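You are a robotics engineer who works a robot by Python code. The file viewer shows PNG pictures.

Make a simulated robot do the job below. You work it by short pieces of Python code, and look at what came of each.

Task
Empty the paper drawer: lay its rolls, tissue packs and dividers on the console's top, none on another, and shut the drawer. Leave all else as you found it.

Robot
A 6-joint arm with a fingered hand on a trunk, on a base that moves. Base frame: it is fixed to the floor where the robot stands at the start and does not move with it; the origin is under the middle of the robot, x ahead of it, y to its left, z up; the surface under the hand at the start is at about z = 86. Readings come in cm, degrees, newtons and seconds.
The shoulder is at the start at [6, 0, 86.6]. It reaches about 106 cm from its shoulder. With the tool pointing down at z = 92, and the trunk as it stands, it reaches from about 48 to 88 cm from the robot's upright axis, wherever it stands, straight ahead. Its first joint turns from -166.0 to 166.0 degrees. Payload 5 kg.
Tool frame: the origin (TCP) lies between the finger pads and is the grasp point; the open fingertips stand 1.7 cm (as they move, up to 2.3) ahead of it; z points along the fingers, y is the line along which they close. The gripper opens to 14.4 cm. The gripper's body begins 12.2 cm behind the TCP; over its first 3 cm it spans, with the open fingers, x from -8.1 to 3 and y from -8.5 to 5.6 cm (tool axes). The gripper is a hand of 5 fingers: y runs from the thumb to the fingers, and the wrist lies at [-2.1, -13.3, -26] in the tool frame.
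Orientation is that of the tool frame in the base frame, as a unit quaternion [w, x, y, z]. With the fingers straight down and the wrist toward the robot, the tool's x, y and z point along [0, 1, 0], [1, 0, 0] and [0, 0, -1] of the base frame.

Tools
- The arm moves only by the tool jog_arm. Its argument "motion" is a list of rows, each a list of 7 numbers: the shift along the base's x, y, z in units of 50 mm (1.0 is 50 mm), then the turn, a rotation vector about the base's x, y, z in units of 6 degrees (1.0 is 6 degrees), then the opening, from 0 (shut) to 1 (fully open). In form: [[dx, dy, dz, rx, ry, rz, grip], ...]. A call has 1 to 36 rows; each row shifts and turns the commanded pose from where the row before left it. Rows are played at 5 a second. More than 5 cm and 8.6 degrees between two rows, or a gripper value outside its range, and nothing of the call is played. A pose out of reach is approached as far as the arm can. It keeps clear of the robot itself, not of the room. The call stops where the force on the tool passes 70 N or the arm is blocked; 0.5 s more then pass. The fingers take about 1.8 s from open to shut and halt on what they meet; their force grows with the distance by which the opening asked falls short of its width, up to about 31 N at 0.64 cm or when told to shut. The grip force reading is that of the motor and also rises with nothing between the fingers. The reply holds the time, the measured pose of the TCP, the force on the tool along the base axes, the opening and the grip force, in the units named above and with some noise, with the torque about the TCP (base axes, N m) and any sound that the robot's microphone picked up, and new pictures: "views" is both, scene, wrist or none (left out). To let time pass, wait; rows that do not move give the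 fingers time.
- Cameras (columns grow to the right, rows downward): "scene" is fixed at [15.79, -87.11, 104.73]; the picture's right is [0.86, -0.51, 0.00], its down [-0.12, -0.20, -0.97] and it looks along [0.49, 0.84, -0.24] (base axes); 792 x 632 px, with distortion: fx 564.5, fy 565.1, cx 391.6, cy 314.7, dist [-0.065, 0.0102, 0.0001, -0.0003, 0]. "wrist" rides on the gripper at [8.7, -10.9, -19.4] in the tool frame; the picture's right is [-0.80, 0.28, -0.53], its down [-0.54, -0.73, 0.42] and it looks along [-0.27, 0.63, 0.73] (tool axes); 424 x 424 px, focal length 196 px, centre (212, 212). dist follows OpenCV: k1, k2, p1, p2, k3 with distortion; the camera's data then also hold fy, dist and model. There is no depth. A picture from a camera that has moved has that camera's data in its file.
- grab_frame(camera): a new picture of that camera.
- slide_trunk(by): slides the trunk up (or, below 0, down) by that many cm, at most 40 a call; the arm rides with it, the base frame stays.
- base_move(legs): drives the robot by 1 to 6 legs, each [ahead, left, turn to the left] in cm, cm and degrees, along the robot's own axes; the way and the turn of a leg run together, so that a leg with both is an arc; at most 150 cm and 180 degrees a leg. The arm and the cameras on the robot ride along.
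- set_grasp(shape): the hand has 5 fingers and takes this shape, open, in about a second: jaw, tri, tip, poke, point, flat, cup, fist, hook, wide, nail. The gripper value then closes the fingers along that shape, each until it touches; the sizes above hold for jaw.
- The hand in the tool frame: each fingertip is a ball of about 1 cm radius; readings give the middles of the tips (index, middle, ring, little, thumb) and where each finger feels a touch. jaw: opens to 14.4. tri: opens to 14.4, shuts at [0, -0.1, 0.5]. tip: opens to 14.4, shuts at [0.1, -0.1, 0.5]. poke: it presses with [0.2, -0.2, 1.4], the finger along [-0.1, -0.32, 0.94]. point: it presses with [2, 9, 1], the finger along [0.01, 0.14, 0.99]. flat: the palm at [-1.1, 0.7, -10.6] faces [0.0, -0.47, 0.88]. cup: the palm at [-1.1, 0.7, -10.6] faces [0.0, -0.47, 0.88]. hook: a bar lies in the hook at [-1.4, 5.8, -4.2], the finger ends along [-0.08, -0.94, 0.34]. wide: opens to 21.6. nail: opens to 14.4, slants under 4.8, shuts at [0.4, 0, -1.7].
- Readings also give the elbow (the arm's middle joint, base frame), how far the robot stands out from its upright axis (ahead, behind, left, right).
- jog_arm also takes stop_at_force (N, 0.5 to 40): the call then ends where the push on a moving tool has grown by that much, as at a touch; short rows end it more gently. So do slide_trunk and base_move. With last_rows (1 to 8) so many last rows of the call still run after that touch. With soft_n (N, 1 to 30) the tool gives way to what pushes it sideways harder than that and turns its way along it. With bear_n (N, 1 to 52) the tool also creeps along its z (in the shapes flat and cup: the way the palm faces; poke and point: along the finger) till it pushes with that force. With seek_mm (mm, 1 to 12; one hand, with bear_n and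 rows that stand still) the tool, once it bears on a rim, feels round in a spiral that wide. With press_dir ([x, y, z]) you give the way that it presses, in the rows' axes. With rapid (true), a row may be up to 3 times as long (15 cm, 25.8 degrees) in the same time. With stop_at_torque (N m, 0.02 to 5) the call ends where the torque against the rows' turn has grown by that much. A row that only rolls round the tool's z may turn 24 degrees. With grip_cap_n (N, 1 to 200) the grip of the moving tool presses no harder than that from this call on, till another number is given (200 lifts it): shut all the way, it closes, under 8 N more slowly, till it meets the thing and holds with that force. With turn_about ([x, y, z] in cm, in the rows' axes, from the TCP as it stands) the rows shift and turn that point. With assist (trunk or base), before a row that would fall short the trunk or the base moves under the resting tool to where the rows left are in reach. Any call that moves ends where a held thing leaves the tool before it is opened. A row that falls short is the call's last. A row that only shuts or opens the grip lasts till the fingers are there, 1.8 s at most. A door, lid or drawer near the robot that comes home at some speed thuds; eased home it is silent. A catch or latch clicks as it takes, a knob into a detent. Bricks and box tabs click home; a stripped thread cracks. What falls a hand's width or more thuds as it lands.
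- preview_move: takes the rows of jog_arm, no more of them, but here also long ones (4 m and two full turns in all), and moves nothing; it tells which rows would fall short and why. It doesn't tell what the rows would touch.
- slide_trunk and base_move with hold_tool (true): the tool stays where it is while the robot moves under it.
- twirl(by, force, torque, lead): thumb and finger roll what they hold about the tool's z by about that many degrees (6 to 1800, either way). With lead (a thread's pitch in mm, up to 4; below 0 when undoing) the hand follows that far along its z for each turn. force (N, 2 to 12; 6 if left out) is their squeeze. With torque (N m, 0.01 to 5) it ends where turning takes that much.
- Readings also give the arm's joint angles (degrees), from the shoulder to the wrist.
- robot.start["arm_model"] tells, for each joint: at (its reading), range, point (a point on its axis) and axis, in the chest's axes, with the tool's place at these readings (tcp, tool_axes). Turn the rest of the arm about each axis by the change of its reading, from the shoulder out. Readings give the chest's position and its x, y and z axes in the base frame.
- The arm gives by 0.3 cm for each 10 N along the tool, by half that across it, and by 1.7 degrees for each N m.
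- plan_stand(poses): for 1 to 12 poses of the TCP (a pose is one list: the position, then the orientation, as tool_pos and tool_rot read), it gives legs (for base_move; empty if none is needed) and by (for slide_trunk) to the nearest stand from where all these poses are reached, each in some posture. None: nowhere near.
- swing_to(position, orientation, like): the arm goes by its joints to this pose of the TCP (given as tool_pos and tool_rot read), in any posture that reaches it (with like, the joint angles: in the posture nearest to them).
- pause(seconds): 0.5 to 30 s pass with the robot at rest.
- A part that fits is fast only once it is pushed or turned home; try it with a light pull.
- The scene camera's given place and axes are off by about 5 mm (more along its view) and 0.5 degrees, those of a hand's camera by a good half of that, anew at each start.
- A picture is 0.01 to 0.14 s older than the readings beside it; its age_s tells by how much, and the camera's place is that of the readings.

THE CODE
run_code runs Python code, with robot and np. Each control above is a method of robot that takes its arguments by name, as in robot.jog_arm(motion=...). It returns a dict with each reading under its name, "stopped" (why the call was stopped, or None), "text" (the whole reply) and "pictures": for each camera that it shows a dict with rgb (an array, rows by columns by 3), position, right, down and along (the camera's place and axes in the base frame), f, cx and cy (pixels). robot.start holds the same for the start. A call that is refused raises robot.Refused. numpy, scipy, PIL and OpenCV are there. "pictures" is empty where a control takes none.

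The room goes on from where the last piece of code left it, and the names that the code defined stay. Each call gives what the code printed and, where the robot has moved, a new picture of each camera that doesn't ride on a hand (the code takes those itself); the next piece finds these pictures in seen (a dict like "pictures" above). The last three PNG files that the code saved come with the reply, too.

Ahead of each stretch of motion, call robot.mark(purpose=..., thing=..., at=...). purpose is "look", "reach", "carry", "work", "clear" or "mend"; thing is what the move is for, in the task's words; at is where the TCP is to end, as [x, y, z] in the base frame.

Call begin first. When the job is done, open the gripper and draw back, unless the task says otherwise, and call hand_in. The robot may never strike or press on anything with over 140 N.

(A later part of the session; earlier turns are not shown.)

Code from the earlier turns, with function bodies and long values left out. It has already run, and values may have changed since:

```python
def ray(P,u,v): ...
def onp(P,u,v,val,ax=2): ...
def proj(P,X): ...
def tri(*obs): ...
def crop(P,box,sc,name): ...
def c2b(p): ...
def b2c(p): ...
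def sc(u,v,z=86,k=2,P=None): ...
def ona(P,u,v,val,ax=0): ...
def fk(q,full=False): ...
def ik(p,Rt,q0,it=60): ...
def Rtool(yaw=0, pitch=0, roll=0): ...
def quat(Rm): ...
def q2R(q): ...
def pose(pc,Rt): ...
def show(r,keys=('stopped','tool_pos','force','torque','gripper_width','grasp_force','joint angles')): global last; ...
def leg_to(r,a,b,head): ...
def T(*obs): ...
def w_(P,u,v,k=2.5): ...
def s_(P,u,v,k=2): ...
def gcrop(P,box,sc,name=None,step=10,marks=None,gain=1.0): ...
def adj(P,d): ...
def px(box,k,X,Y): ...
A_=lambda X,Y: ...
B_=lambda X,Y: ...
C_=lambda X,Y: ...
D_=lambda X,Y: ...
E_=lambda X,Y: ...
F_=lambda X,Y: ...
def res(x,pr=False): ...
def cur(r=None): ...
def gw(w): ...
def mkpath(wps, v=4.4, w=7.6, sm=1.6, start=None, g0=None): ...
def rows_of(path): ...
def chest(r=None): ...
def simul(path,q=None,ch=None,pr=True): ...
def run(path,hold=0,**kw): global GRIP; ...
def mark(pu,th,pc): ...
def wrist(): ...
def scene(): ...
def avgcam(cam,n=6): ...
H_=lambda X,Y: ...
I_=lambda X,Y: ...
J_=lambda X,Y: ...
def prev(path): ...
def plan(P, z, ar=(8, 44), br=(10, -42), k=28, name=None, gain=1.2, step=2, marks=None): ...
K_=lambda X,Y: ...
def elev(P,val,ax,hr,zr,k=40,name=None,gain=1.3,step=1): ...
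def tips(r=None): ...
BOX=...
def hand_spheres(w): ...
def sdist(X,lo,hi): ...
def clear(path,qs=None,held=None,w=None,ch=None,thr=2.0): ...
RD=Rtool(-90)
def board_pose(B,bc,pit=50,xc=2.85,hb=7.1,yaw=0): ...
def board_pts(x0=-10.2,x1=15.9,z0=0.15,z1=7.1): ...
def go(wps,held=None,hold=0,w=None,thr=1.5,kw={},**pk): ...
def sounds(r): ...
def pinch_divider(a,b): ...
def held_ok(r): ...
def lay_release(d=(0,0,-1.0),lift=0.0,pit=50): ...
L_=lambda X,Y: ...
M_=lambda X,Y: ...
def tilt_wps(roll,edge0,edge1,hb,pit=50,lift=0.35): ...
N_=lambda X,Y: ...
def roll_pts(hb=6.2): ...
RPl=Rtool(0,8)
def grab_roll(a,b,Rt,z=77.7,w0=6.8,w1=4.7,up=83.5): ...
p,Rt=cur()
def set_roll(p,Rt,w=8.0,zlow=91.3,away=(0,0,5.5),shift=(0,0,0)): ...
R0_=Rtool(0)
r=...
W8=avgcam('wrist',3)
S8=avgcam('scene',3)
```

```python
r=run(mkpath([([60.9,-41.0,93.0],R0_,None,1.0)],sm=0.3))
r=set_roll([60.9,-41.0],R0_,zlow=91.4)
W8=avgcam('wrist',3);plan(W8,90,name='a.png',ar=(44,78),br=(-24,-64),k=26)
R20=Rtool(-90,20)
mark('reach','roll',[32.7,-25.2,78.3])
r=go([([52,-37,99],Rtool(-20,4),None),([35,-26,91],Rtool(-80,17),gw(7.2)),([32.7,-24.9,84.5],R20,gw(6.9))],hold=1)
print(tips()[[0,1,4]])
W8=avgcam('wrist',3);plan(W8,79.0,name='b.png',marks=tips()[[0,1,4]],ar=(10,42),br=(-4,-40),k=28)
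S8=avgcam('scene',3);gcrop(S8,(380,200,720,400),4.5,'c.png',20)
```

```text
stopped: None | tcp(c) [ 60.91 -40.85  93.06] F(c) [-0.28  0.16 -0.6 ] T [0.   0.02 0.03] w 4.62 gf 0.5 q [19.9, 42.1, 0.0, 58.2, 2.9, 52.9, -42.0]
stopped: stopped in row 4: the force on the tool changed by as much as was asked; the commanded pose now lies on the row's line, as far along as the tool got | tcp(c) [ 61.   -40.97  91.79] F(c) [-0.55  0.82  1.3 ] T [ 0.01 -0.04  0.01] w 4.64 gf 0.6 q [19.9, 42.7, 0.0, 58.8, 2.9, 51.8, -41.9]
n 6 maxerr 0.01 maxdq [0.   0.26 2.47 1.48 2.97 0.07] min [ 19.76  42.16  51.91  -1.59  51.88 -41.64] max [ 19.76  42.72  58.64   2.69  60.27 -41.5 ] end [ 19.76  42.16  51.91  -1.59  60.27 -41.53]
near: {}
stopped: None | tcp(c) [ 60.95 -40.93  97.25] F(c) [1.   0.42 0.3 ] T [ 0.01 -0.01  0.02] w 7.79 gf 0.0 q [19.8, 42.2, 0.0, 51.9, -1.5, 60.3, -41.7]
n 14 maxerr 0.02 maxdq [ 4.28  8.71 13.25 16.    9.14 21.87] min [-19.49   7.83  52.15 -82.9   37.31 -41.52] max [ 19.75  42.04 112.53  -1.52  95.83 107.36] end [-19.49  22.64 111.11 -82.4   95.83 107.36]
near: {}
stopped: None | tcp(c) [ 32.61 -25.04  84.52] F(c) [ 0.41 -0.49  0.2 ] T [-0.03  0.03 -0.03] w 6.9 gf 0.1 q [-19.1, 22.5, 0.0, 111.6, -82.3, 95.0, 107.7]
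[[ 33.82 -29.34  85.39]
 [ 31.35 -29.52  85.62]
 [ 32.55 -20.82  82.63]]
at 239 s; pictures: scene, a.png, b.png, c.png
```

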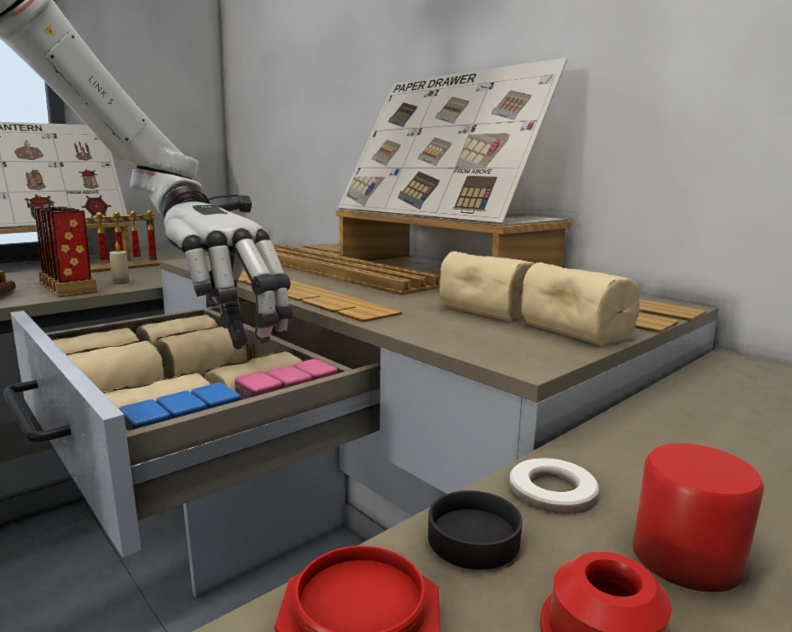

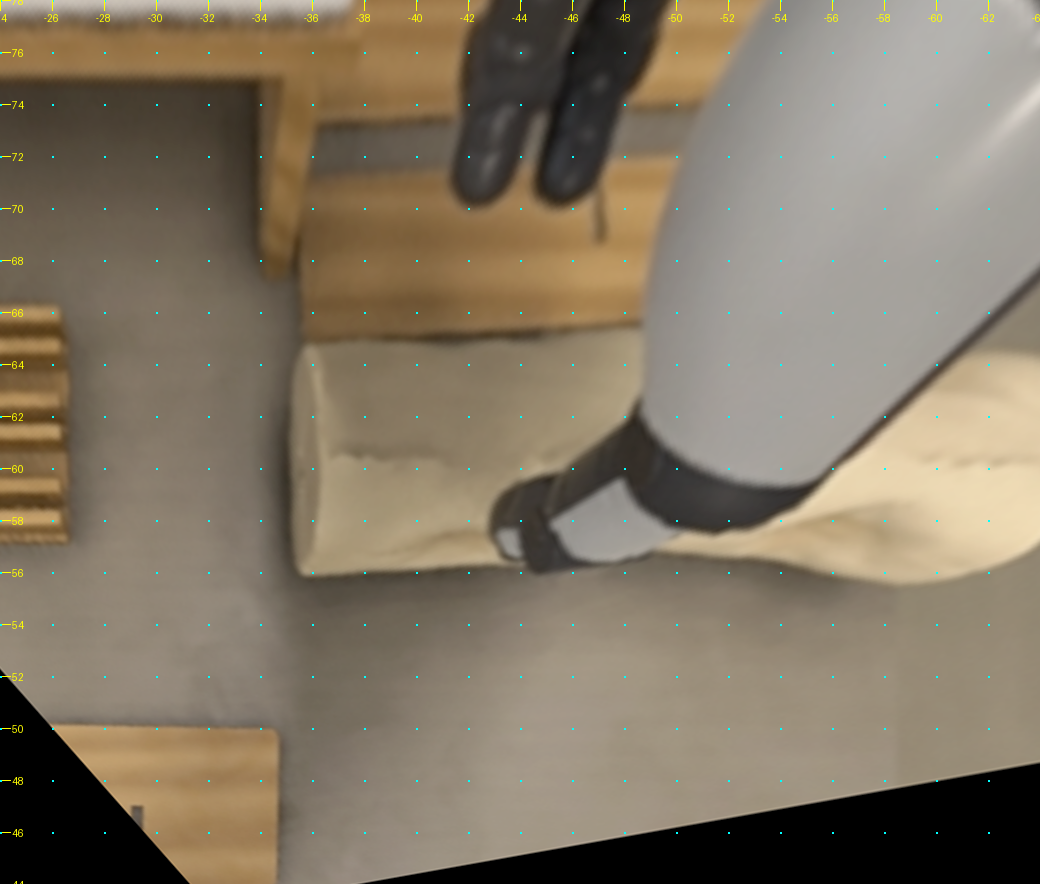

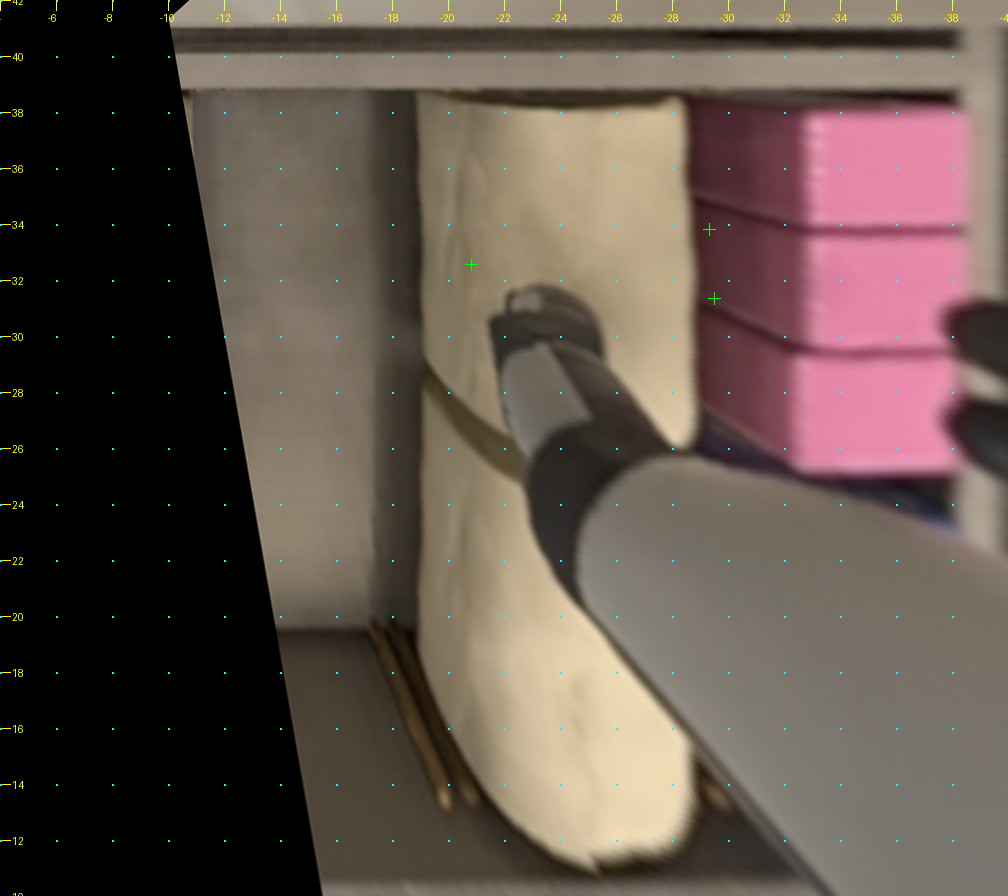

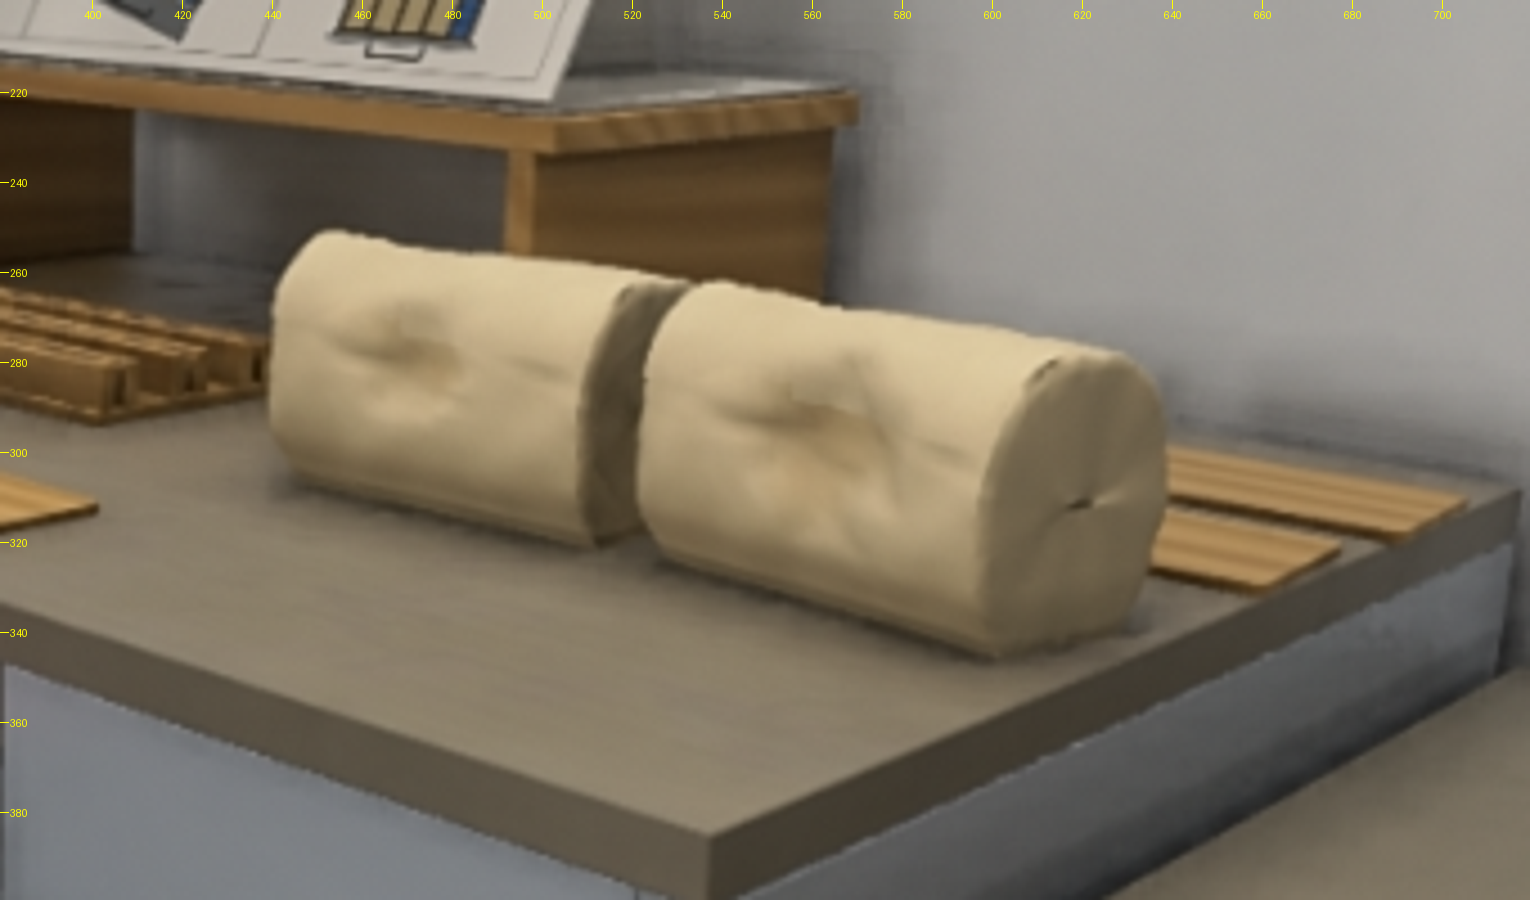

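```python
BOX['rollsP']=([56,-61.3,86],[65,-35.2,94.3]);BOX['crossflat']=([42.8,-35,86],[50.2,6.8,86.7])
def grab_roll(a,b,Rt,z=77.7,w0=6.8,w1=4.7,wa=None):
    r=run(mkpath([([a,b,81.3],Rt,gw(wa or w0),1.6),([a,b,z],Rt,gw(w0),0.5)],sm=0.5),stop_at_force=12);print(tips()[[0,1,4]])
    r=robot.jog_arm(motion=[[0,0,0,0,0,0,gw(w1)]]*4,grip_cap_n=9);globals()['GRIP']=gw(w1);show(r);print(r['fingertips'],r.get('touch'))
    return r
r=grab_roll(32.6,-24.45,R20,z=77.6,w0=7.3,w1=4.9)
p,Rt=cur();mark('carry','roll',[48.6,-57.2,91.5])
r=go([(p+[0,0.3,2],Rt,None,1.2),(p+[-0.5,1.2,9.5],Rt,None,2.5)],sm=0.5);print(r['fingertips'])
S8=avgcam('scene',3);gcrop(S8,(100,240,420,430),4.5,'b.png',20,gain=1.3)
W8=avgcam('wrist',3);gcrop(W8,(0,0,424,424),2.5,'w.png',20)
```

```text
stopped: stopped in row 10: the force on the tool changed by as much as was asked; the commanded pose now lies on the row's line, as far along as the tool got | tcp(c) [ 32.55 -24.26  78.54] F(c) [0.89 1.46 2.8 ] T [-0.29  0.05 -0.02] w 7.23 gf 0.0 q [-20.3, 30.0, 0.0, 111.1, -81.9, 91.7, 115.5]
[[ 33.76 -28.77  79.64]
 [ 31.34 -28.84  79.66]
 [ 32.55 -20.    76.47]]
stopped: None | tcp(c) [ 32.61 -24.45  78.5 ] F(c) [-0.26  0.25  0.2 ] T [-0.01  0.    0.01] w 5.07 gf 8.7 q [-20.0, 29.7, 0.0, 111.4, -81.5, 91.0, 115.6]
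[[1.22, 3.51, 0.5], [-1.33, 3.45, 0.58], [-3.67, -0.78, -9.21], [-5.14, -0.78, -10.05], [0.05, -3.33, 0.39]] None
n 6 maxerr 0.02 maxdq [0.34 2.31 0.44 0.53 2.39 3.  ] min [-21.39  19.76 109.88 -83.37  90.97 102.63] max [-19.9   29.77 111.3  -81.6  101.12 115.64] end [-21.39  19.76 109.88 -83.37 101.12 102.63]
near: {}
stopped: None | tcp(c) [ 32.12 -23.08  88.07] F(c) [ 1.16  0.18 -1.1 ] T [ 0.02 -0.01 -0.02] w 4.59 gf 0.5 q [-21.5, 19.5, 0.0, 109.9, -83.2, 101.1, 102.5]
[[1.28, 3.41, 0.68], [-1.16, 3.43, 0.6], [-3.45, -0.97, -8.1], [-5.25, -1.13, -9.09], [0.09, -3.69, 0.52]]
at 248 s; pictures: scene, b.png, w.png
```

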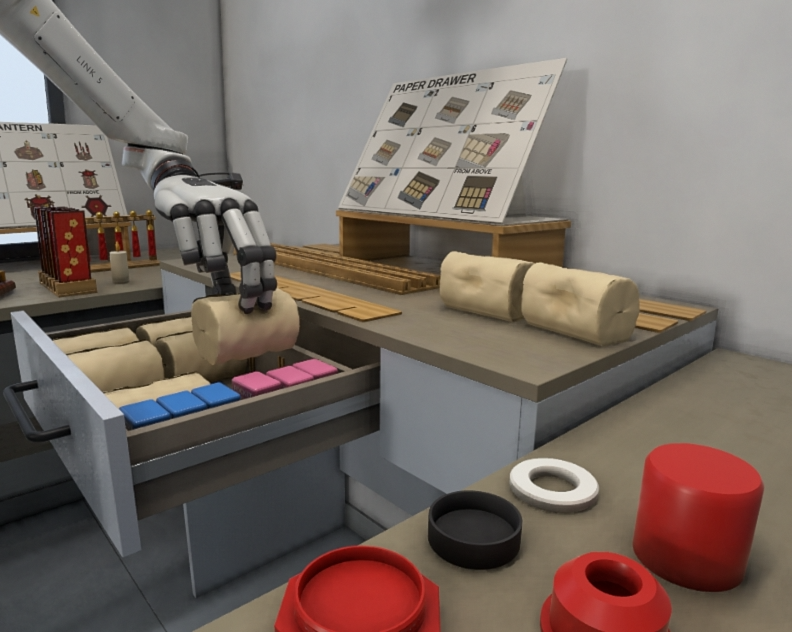

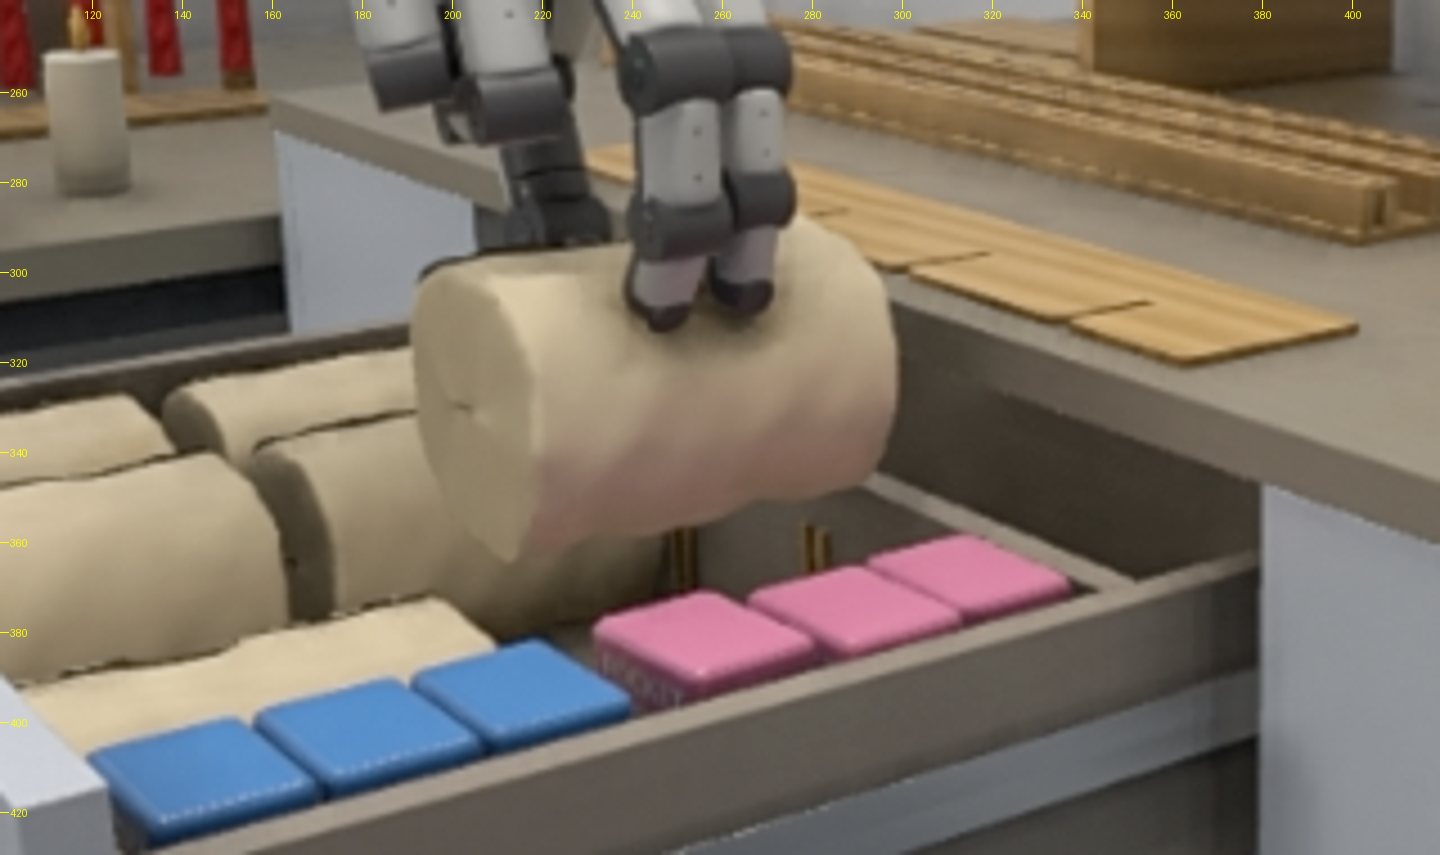

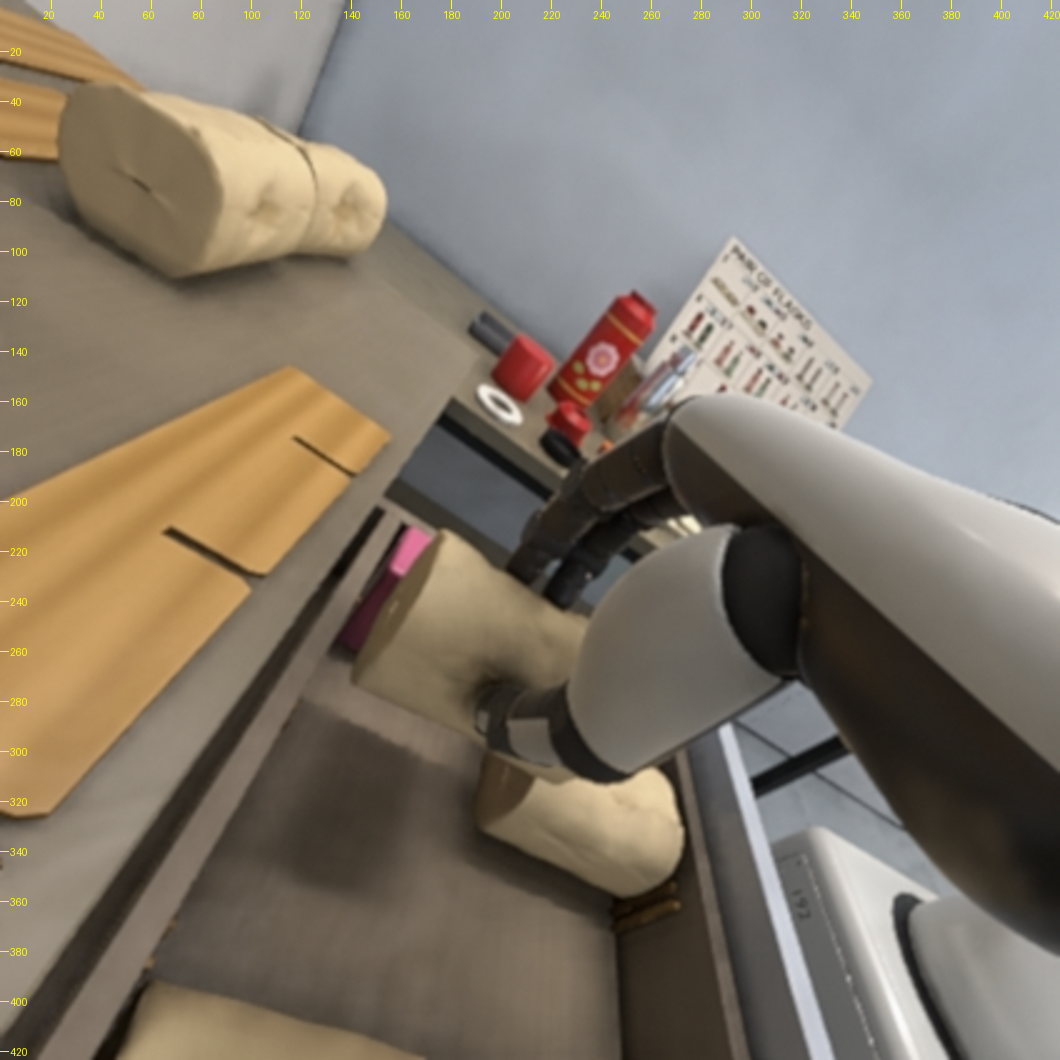

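```python
r=go([([32.5,-24,95],R20,gw(4.2)),([44,-48,97],R20,None),([48.4,-56.6,96],R20,None),([48.4,-56.6,93.6],R20,None,2)],held=roll_pts(6.2),hold=1)
print(r['fingertips'])
S8=avgcam('scene',3);p,Rt=cur();elev(S8,p[0]-6,0,(-46,-66),(84,100),50,'a.png');gcrop(S8,(380,200,720,420),4.5,'b.png',20)
W8=avgcam('wrist',3);gcrop(W8,(0,0,424,424),2.5,'w.png',20)
```

```text
n 13 maxerr 0.00 maxdq [4.65 4.34 6.1  1.44 3.76 5.38] min [-21.54  14.45  72.92 -86.8   79.9   76.52] max [ 13.82  37.65 109.8  -83.28 105.28 102.49] end [ 13.82  37.65  73.33 -84.49  79.9   78.47]
near: {'part/held': (1.0, 'held', 0), 'top/held': (0.3, 'held', 13)}
stopped: None | tcp(c) [ 48.36 -56.78  93.61] F(c) [-0.18  0.14 -0.4 ] T [0.01 0.02 0.02] w 4.24 gf 0.2 q [13.9, 37.3, 0.0, 73.7, -84.4, 79.6, 78.7]
[[1.27, 3.15, 0.7], [-1.18, 3.23, 0.56], [-3.56, -1.08, -8.08], [-5.2, -1.03, -8.97], [-0.12, -3.54, 0.48]]
at 254 s; pictures: scene, a.png, b.png, w.png
```

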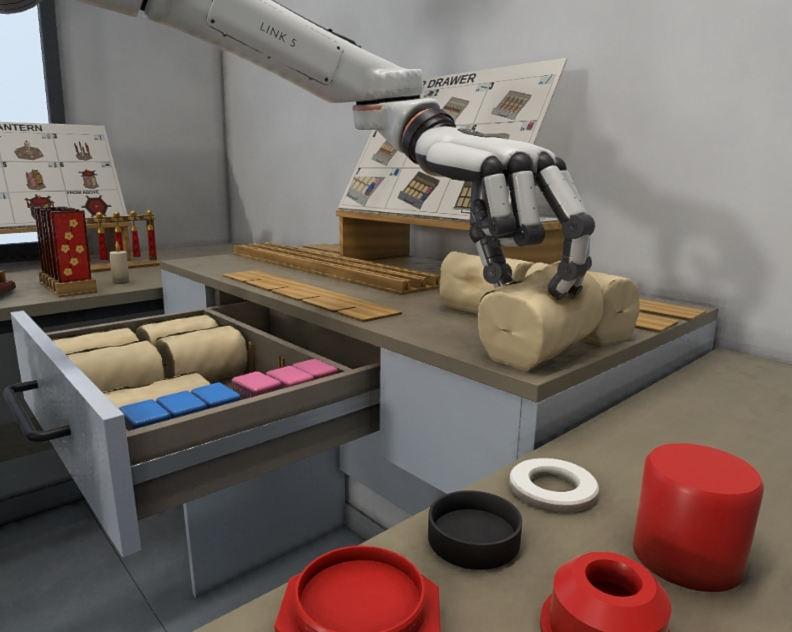

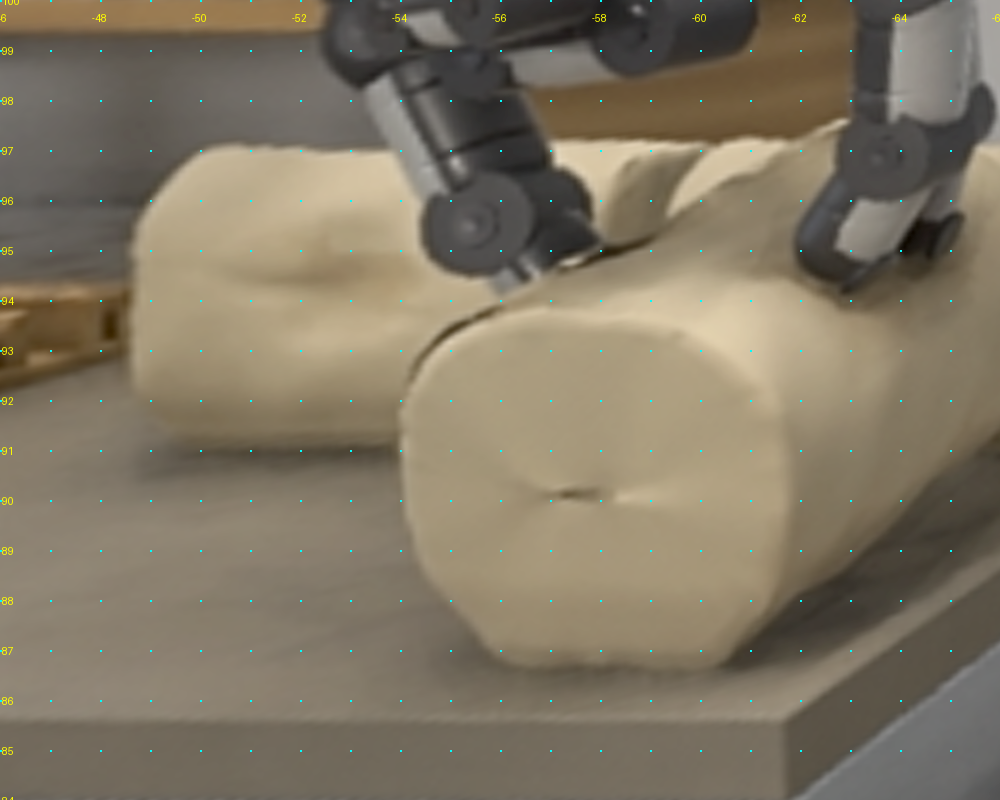

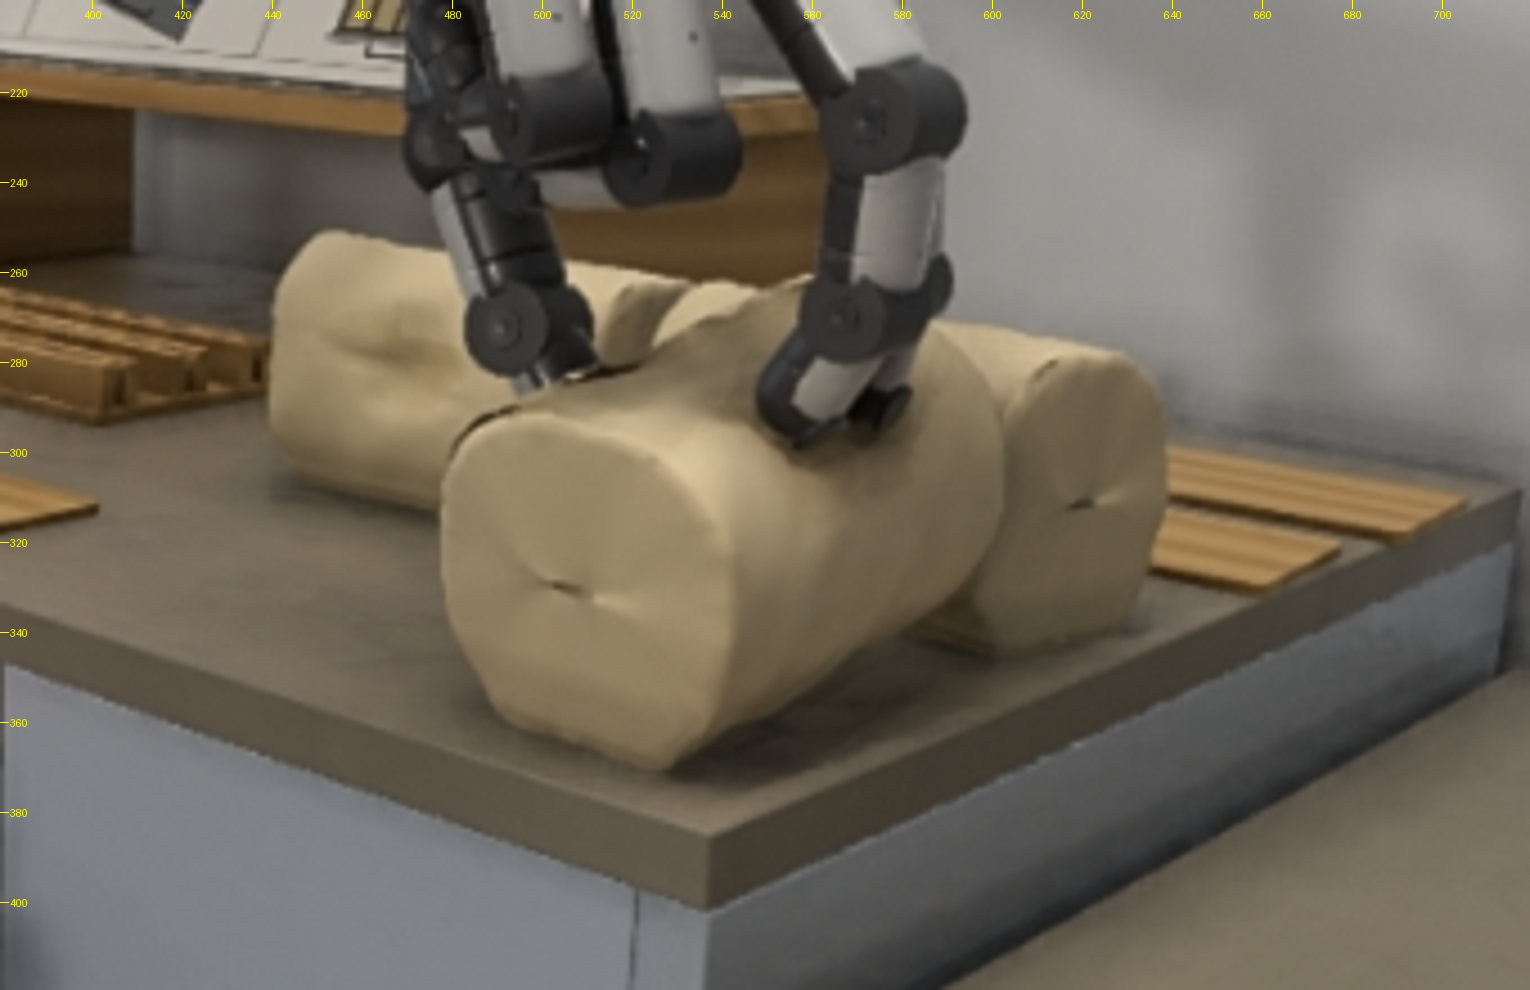

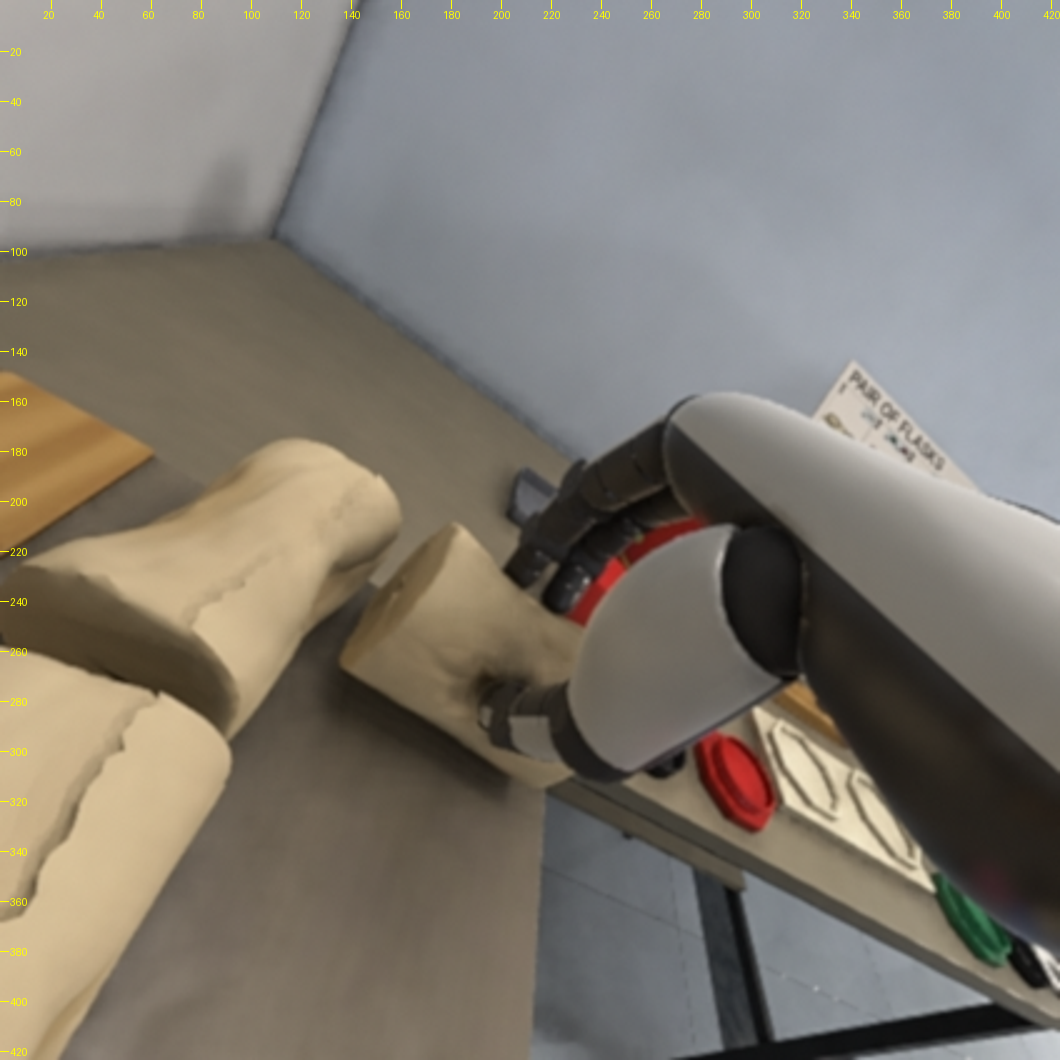

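```python
r=set_roll([48.5,-56.6],R20,w=7.8,zlow=91.7,away=(0,1.2,5.8))
S8=avgcam('scene',3);elev(S8,42.6,0,(-36,-66),(84,100),44,'a.png')
mark('reach','roll',[19.5,-24.3,78])
r=go([([40,-46,98],R20,None),([22,-26,90],R20,gw(7.4)),([19.6,-24.1,84.3],R20,gw(7.3))],hold=1)
print(tips()[[0,1,4]])
W8=avgcam('wrist',3);plan(W8,81.0,name='b.png',marks=tips()[[0,1,4]],ar=(10,42),br=(-12,-42),k=28)
S8=avgcam('scene',3);gcrop(S8,(380,200,720,420),4.5,'c.png',20)
```

```text
stopped: stopped in row 5: the force on the tool changed by as much as was asked; the commanded pose now lies on the row's line, as far along as the tool got | tcp(c) [ 48.52 -56.59  92.73] F(c) [1.45 0.64 1.2 ] T [0.   0.   0.02] w 4.26 gf 1.7 q [13.7, 38.0, 0.0, 74.1, -84.6, 79.3, 79.9]
n 6 maxerr 0.01 maxdq [0.36 1.04 1.28 0.17 1.76 2.53] min [ 12.56  35.26  70.13 -84.62  79.67  72.25] max [ 13.6   38.24  73.63 -84.21  84.74  79.65] end [ 12.56  35.26  70.13 -84.21  84.74  72.25]
near: {}
stopped: None | tcp(c) [ 48.58 -55.34  98.22] F(c) [0.45 0.22 1.2 ] T [ 0.03 -0.02 -0.01] w 7.7 gf 0.1 q [12.6, 35.0, 0.0, 70.7, -84.1, 84.3, 72.7]
n 13 maxerr 0.00 maxdq [5.01 5.25 7.89 2.09 2.4  5.85] min [-27.21   3.9   70.25 -86.56  84.58  72.63] max [ 12.51  35.46 132.41 -78.15  99.03 116.26] end [-27.21   8.24 132.41 -78.15  95.57 116.26]
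near: {}
stopped: None | tcp(c) [ 19.45 -24.06  84.49] F(c) [-0.22 -0.06 -0.3 ] T [-0.01  0.02  0.02] w 7.28 gf 0.0 q [-27.1, 8.0, 0.0, 132.7, -78.4, 95.7, 116.0]
[[ 20.64 -28.59  85.57]
 [ 18.24 -28.64  85.54]
 [ 19.33 -19.74  82.44]]
at 262 s; pictures: scene, a.png, b.png, c.png
```

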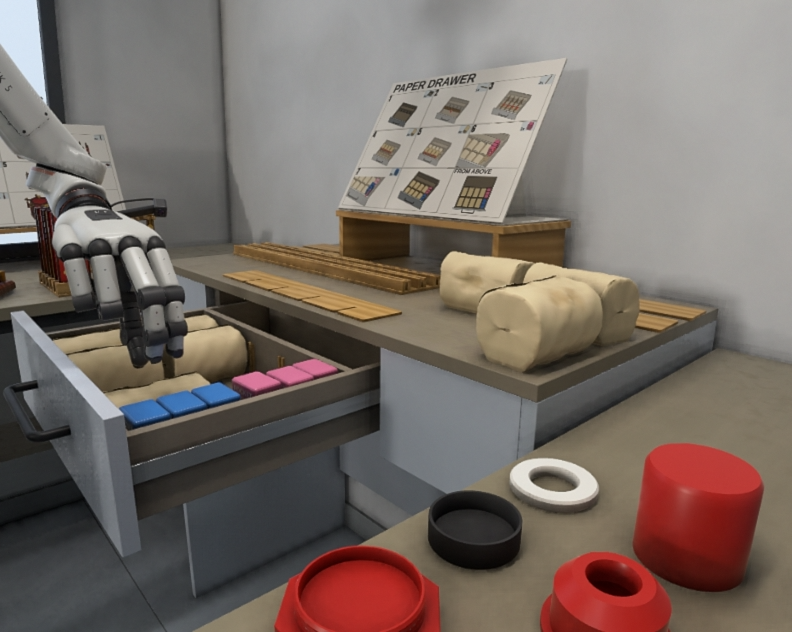

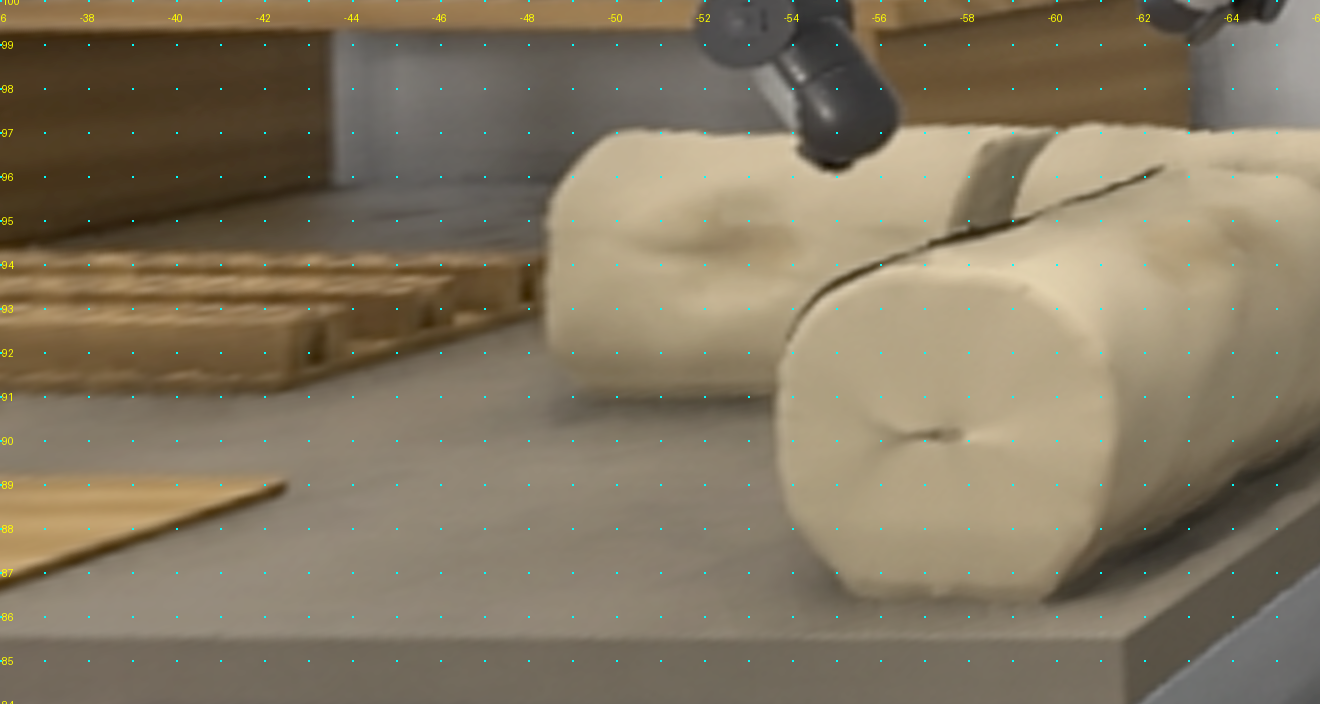

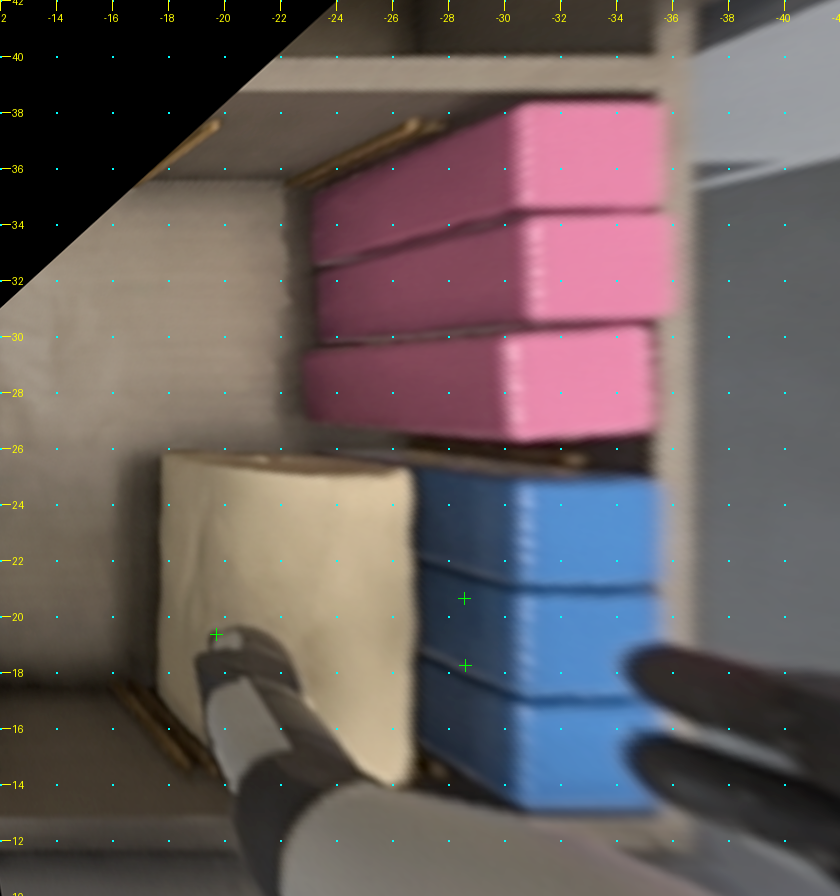

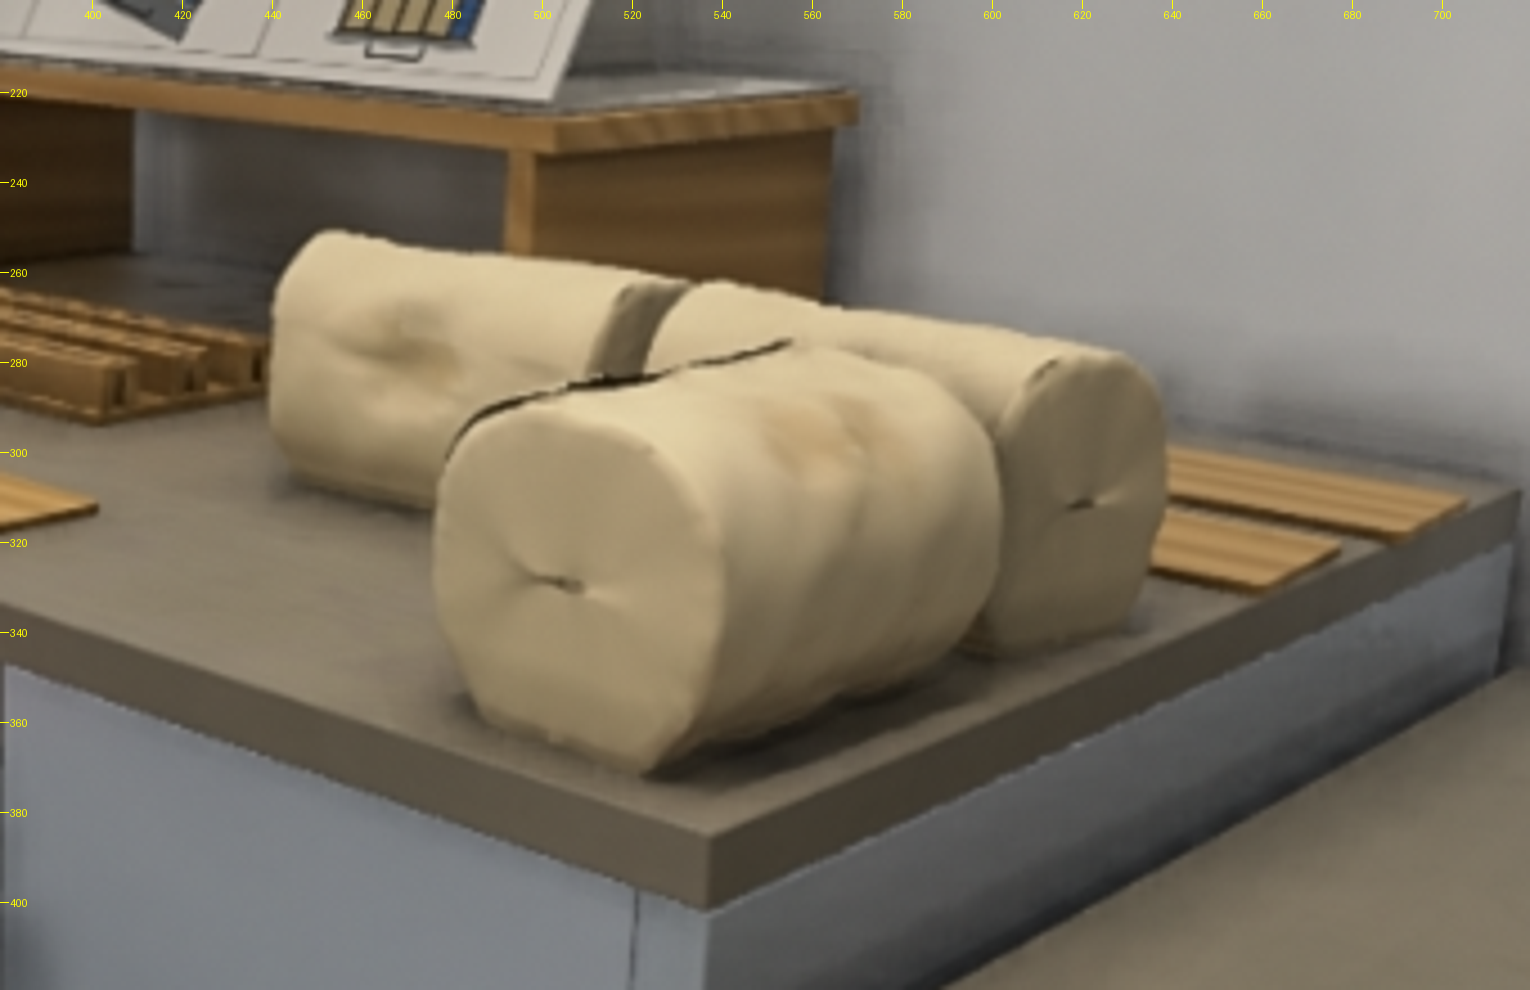

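```python
BOX['roll3']=([42.8,-61.2,86],[55,-53.4,94])
r=grab_roll(19.3,-24.1,R20,z=77.8,w0=7.3,w1=4.5)
p,Rt=cur();mark('carry','roll',[48.6,-47.7,92])
r=go([(p+[0,0.3,2],Rt,None,1.2),(p+[1.0,1.2,9.5],Rt,None,2.5)],sm=0.5);print(r['fingertips'])
S8=avgcam('scene',2);gcrop(S8,(40,240,360,430),4,'b.png',20,gain=1.3)
```

```text
stopped: None | tcp(c) [ 19.44 -24.03  78.03] F(c) [-0.61  4.19  5.5 ] T [-0.47  0.06 -0.07] w 7.26 gf 0.1 q [-27.6, 17.5, 0.0, 133.2, -77.3, 88.1, 127.5]
[[ 20.77 -28.64  79.17]
 [ 18.27 -28.43  79.18]
 [ 19.33 -19.73  75.93]]
stopped: None | tcp(c) [ 19.36 -24.24  77.89] F(c) [-0.58 -1.93  3.3 ] T [-0.13 -0.    0.  ] w 4.49 gf 6.1 q [-27.1, 17.2, 0.0, 133.6, -76.9, 87.2, 127.7]
[[1.19, 3.27, 0.53], [-1.21, 3.24, 0.53], [-3.56, -0.69, -9.35], [-5.21, -0.87, -10.07], [0.16, -3.09, 0.51]] None
n 6 maxerr 0.01 maxdq [0.21 2.5  1.19 0.8  3.09 3.93] min [-27.83   5.95 129.61 -79.62  87.14 110.6 ] max [-26.93  17.22 133.58 -77.1  100.53 127.77] end [-27.83   5.95 129.61 -79.62 100.53 110.6 ]
near: {'front': (0.5, 'h24', 1), 'fwall': (-0.7, 'h25', 0)}
stopped: None | tcp(c) [ 20.49 -22.91  87.46] F(c) [ 0.37 -0.17 -1.5 ] T [0. 0. 0.] w 4.49 gf 0.3 q [-28.0, 5.7, 0.0, 129.5, -79.2, 100.5, 110.3]
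[[1.28, 3.27, 0.62], [-1.28, 3.17, 0.54], [-3.48, -1.01, -8.11], [-5.1, -1.14, -9.01], [0.07, -3.66, 0.51]]
at 270 s; pictures: scene, b.png
```

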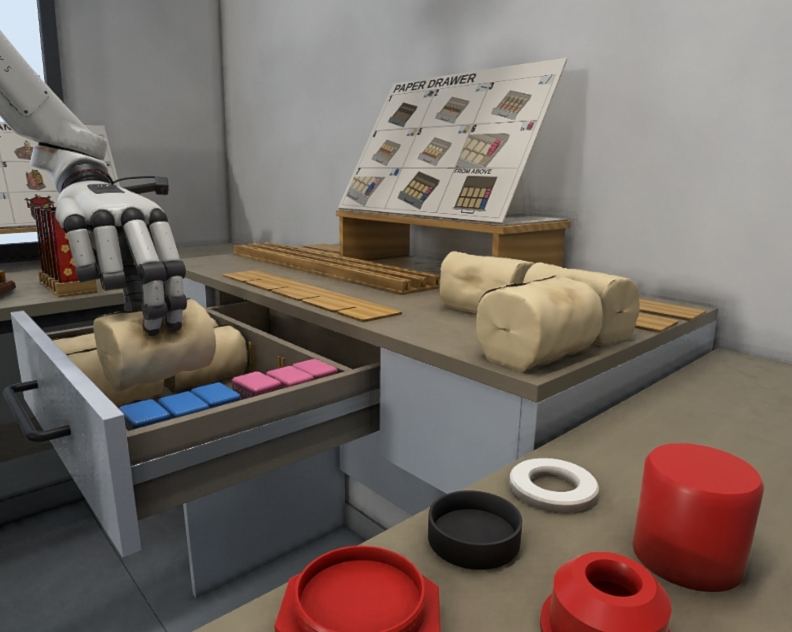

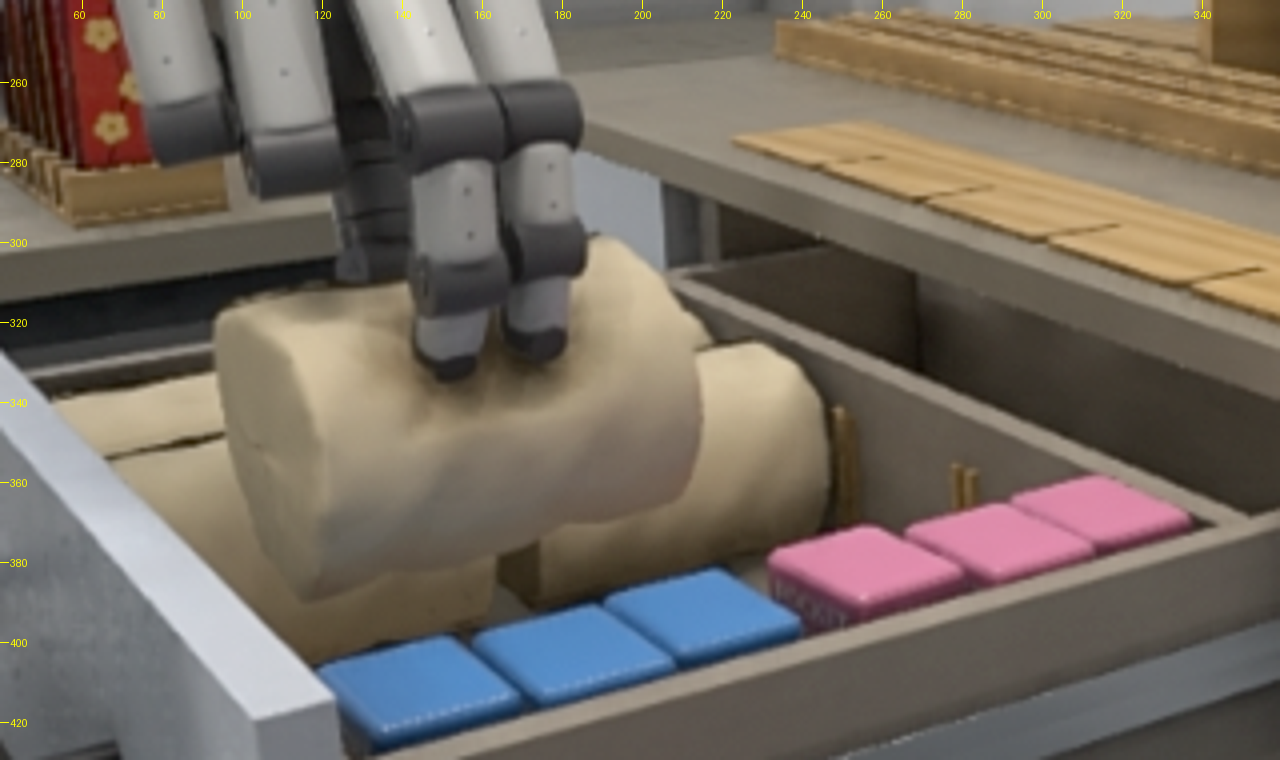

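```python
r=go([([25,-26,94.5],R20,None),([42,-43,97],R20,None),([48.3,-47.3,96],R20,None),([48.3,-47.3,93.4],R20,None,2)],held=roll_pts(5.8),hold=1)
S8=avgcam('scene',3);p,Rt=cur();elev(S8,42.6,0,(-36,-66),(84,100),44,'a.png')
W8=avgcam('wrist',3);gcrop(W8,(0,0,424,424),2.5,'w.png',20)
```

```text
n 13 maxerr 0.00 maxdq [4.48 5.58 7.76 2.16 3.19 5.56] min [-27.74   3.82  77.35 -86.67  87.23  79.22] max [  5.61  35.14 129.36 -79.39 103.99 110.21] end [  5.61  35.14  77.71 -86.05  87.23  81.34]
near: {'fwall/held': (1.5, 'held', 0), 'roll3/held': (0.4, 'held', 13), 'top/held': (0.4, 'held', 13)}
stopped: None | tcp(c) [ 48.28 -47.24  93.27] F(c) [ 0.33  0.14 -1.  ] T [ 0.01 -0.   -0.01] w 4.49 gf 1.0 q [5.4, 34.5, 0.0, 78.7, -86.2, 87.2, 81.7]
at 277 s; pictures: scene, a.png, w.png
```

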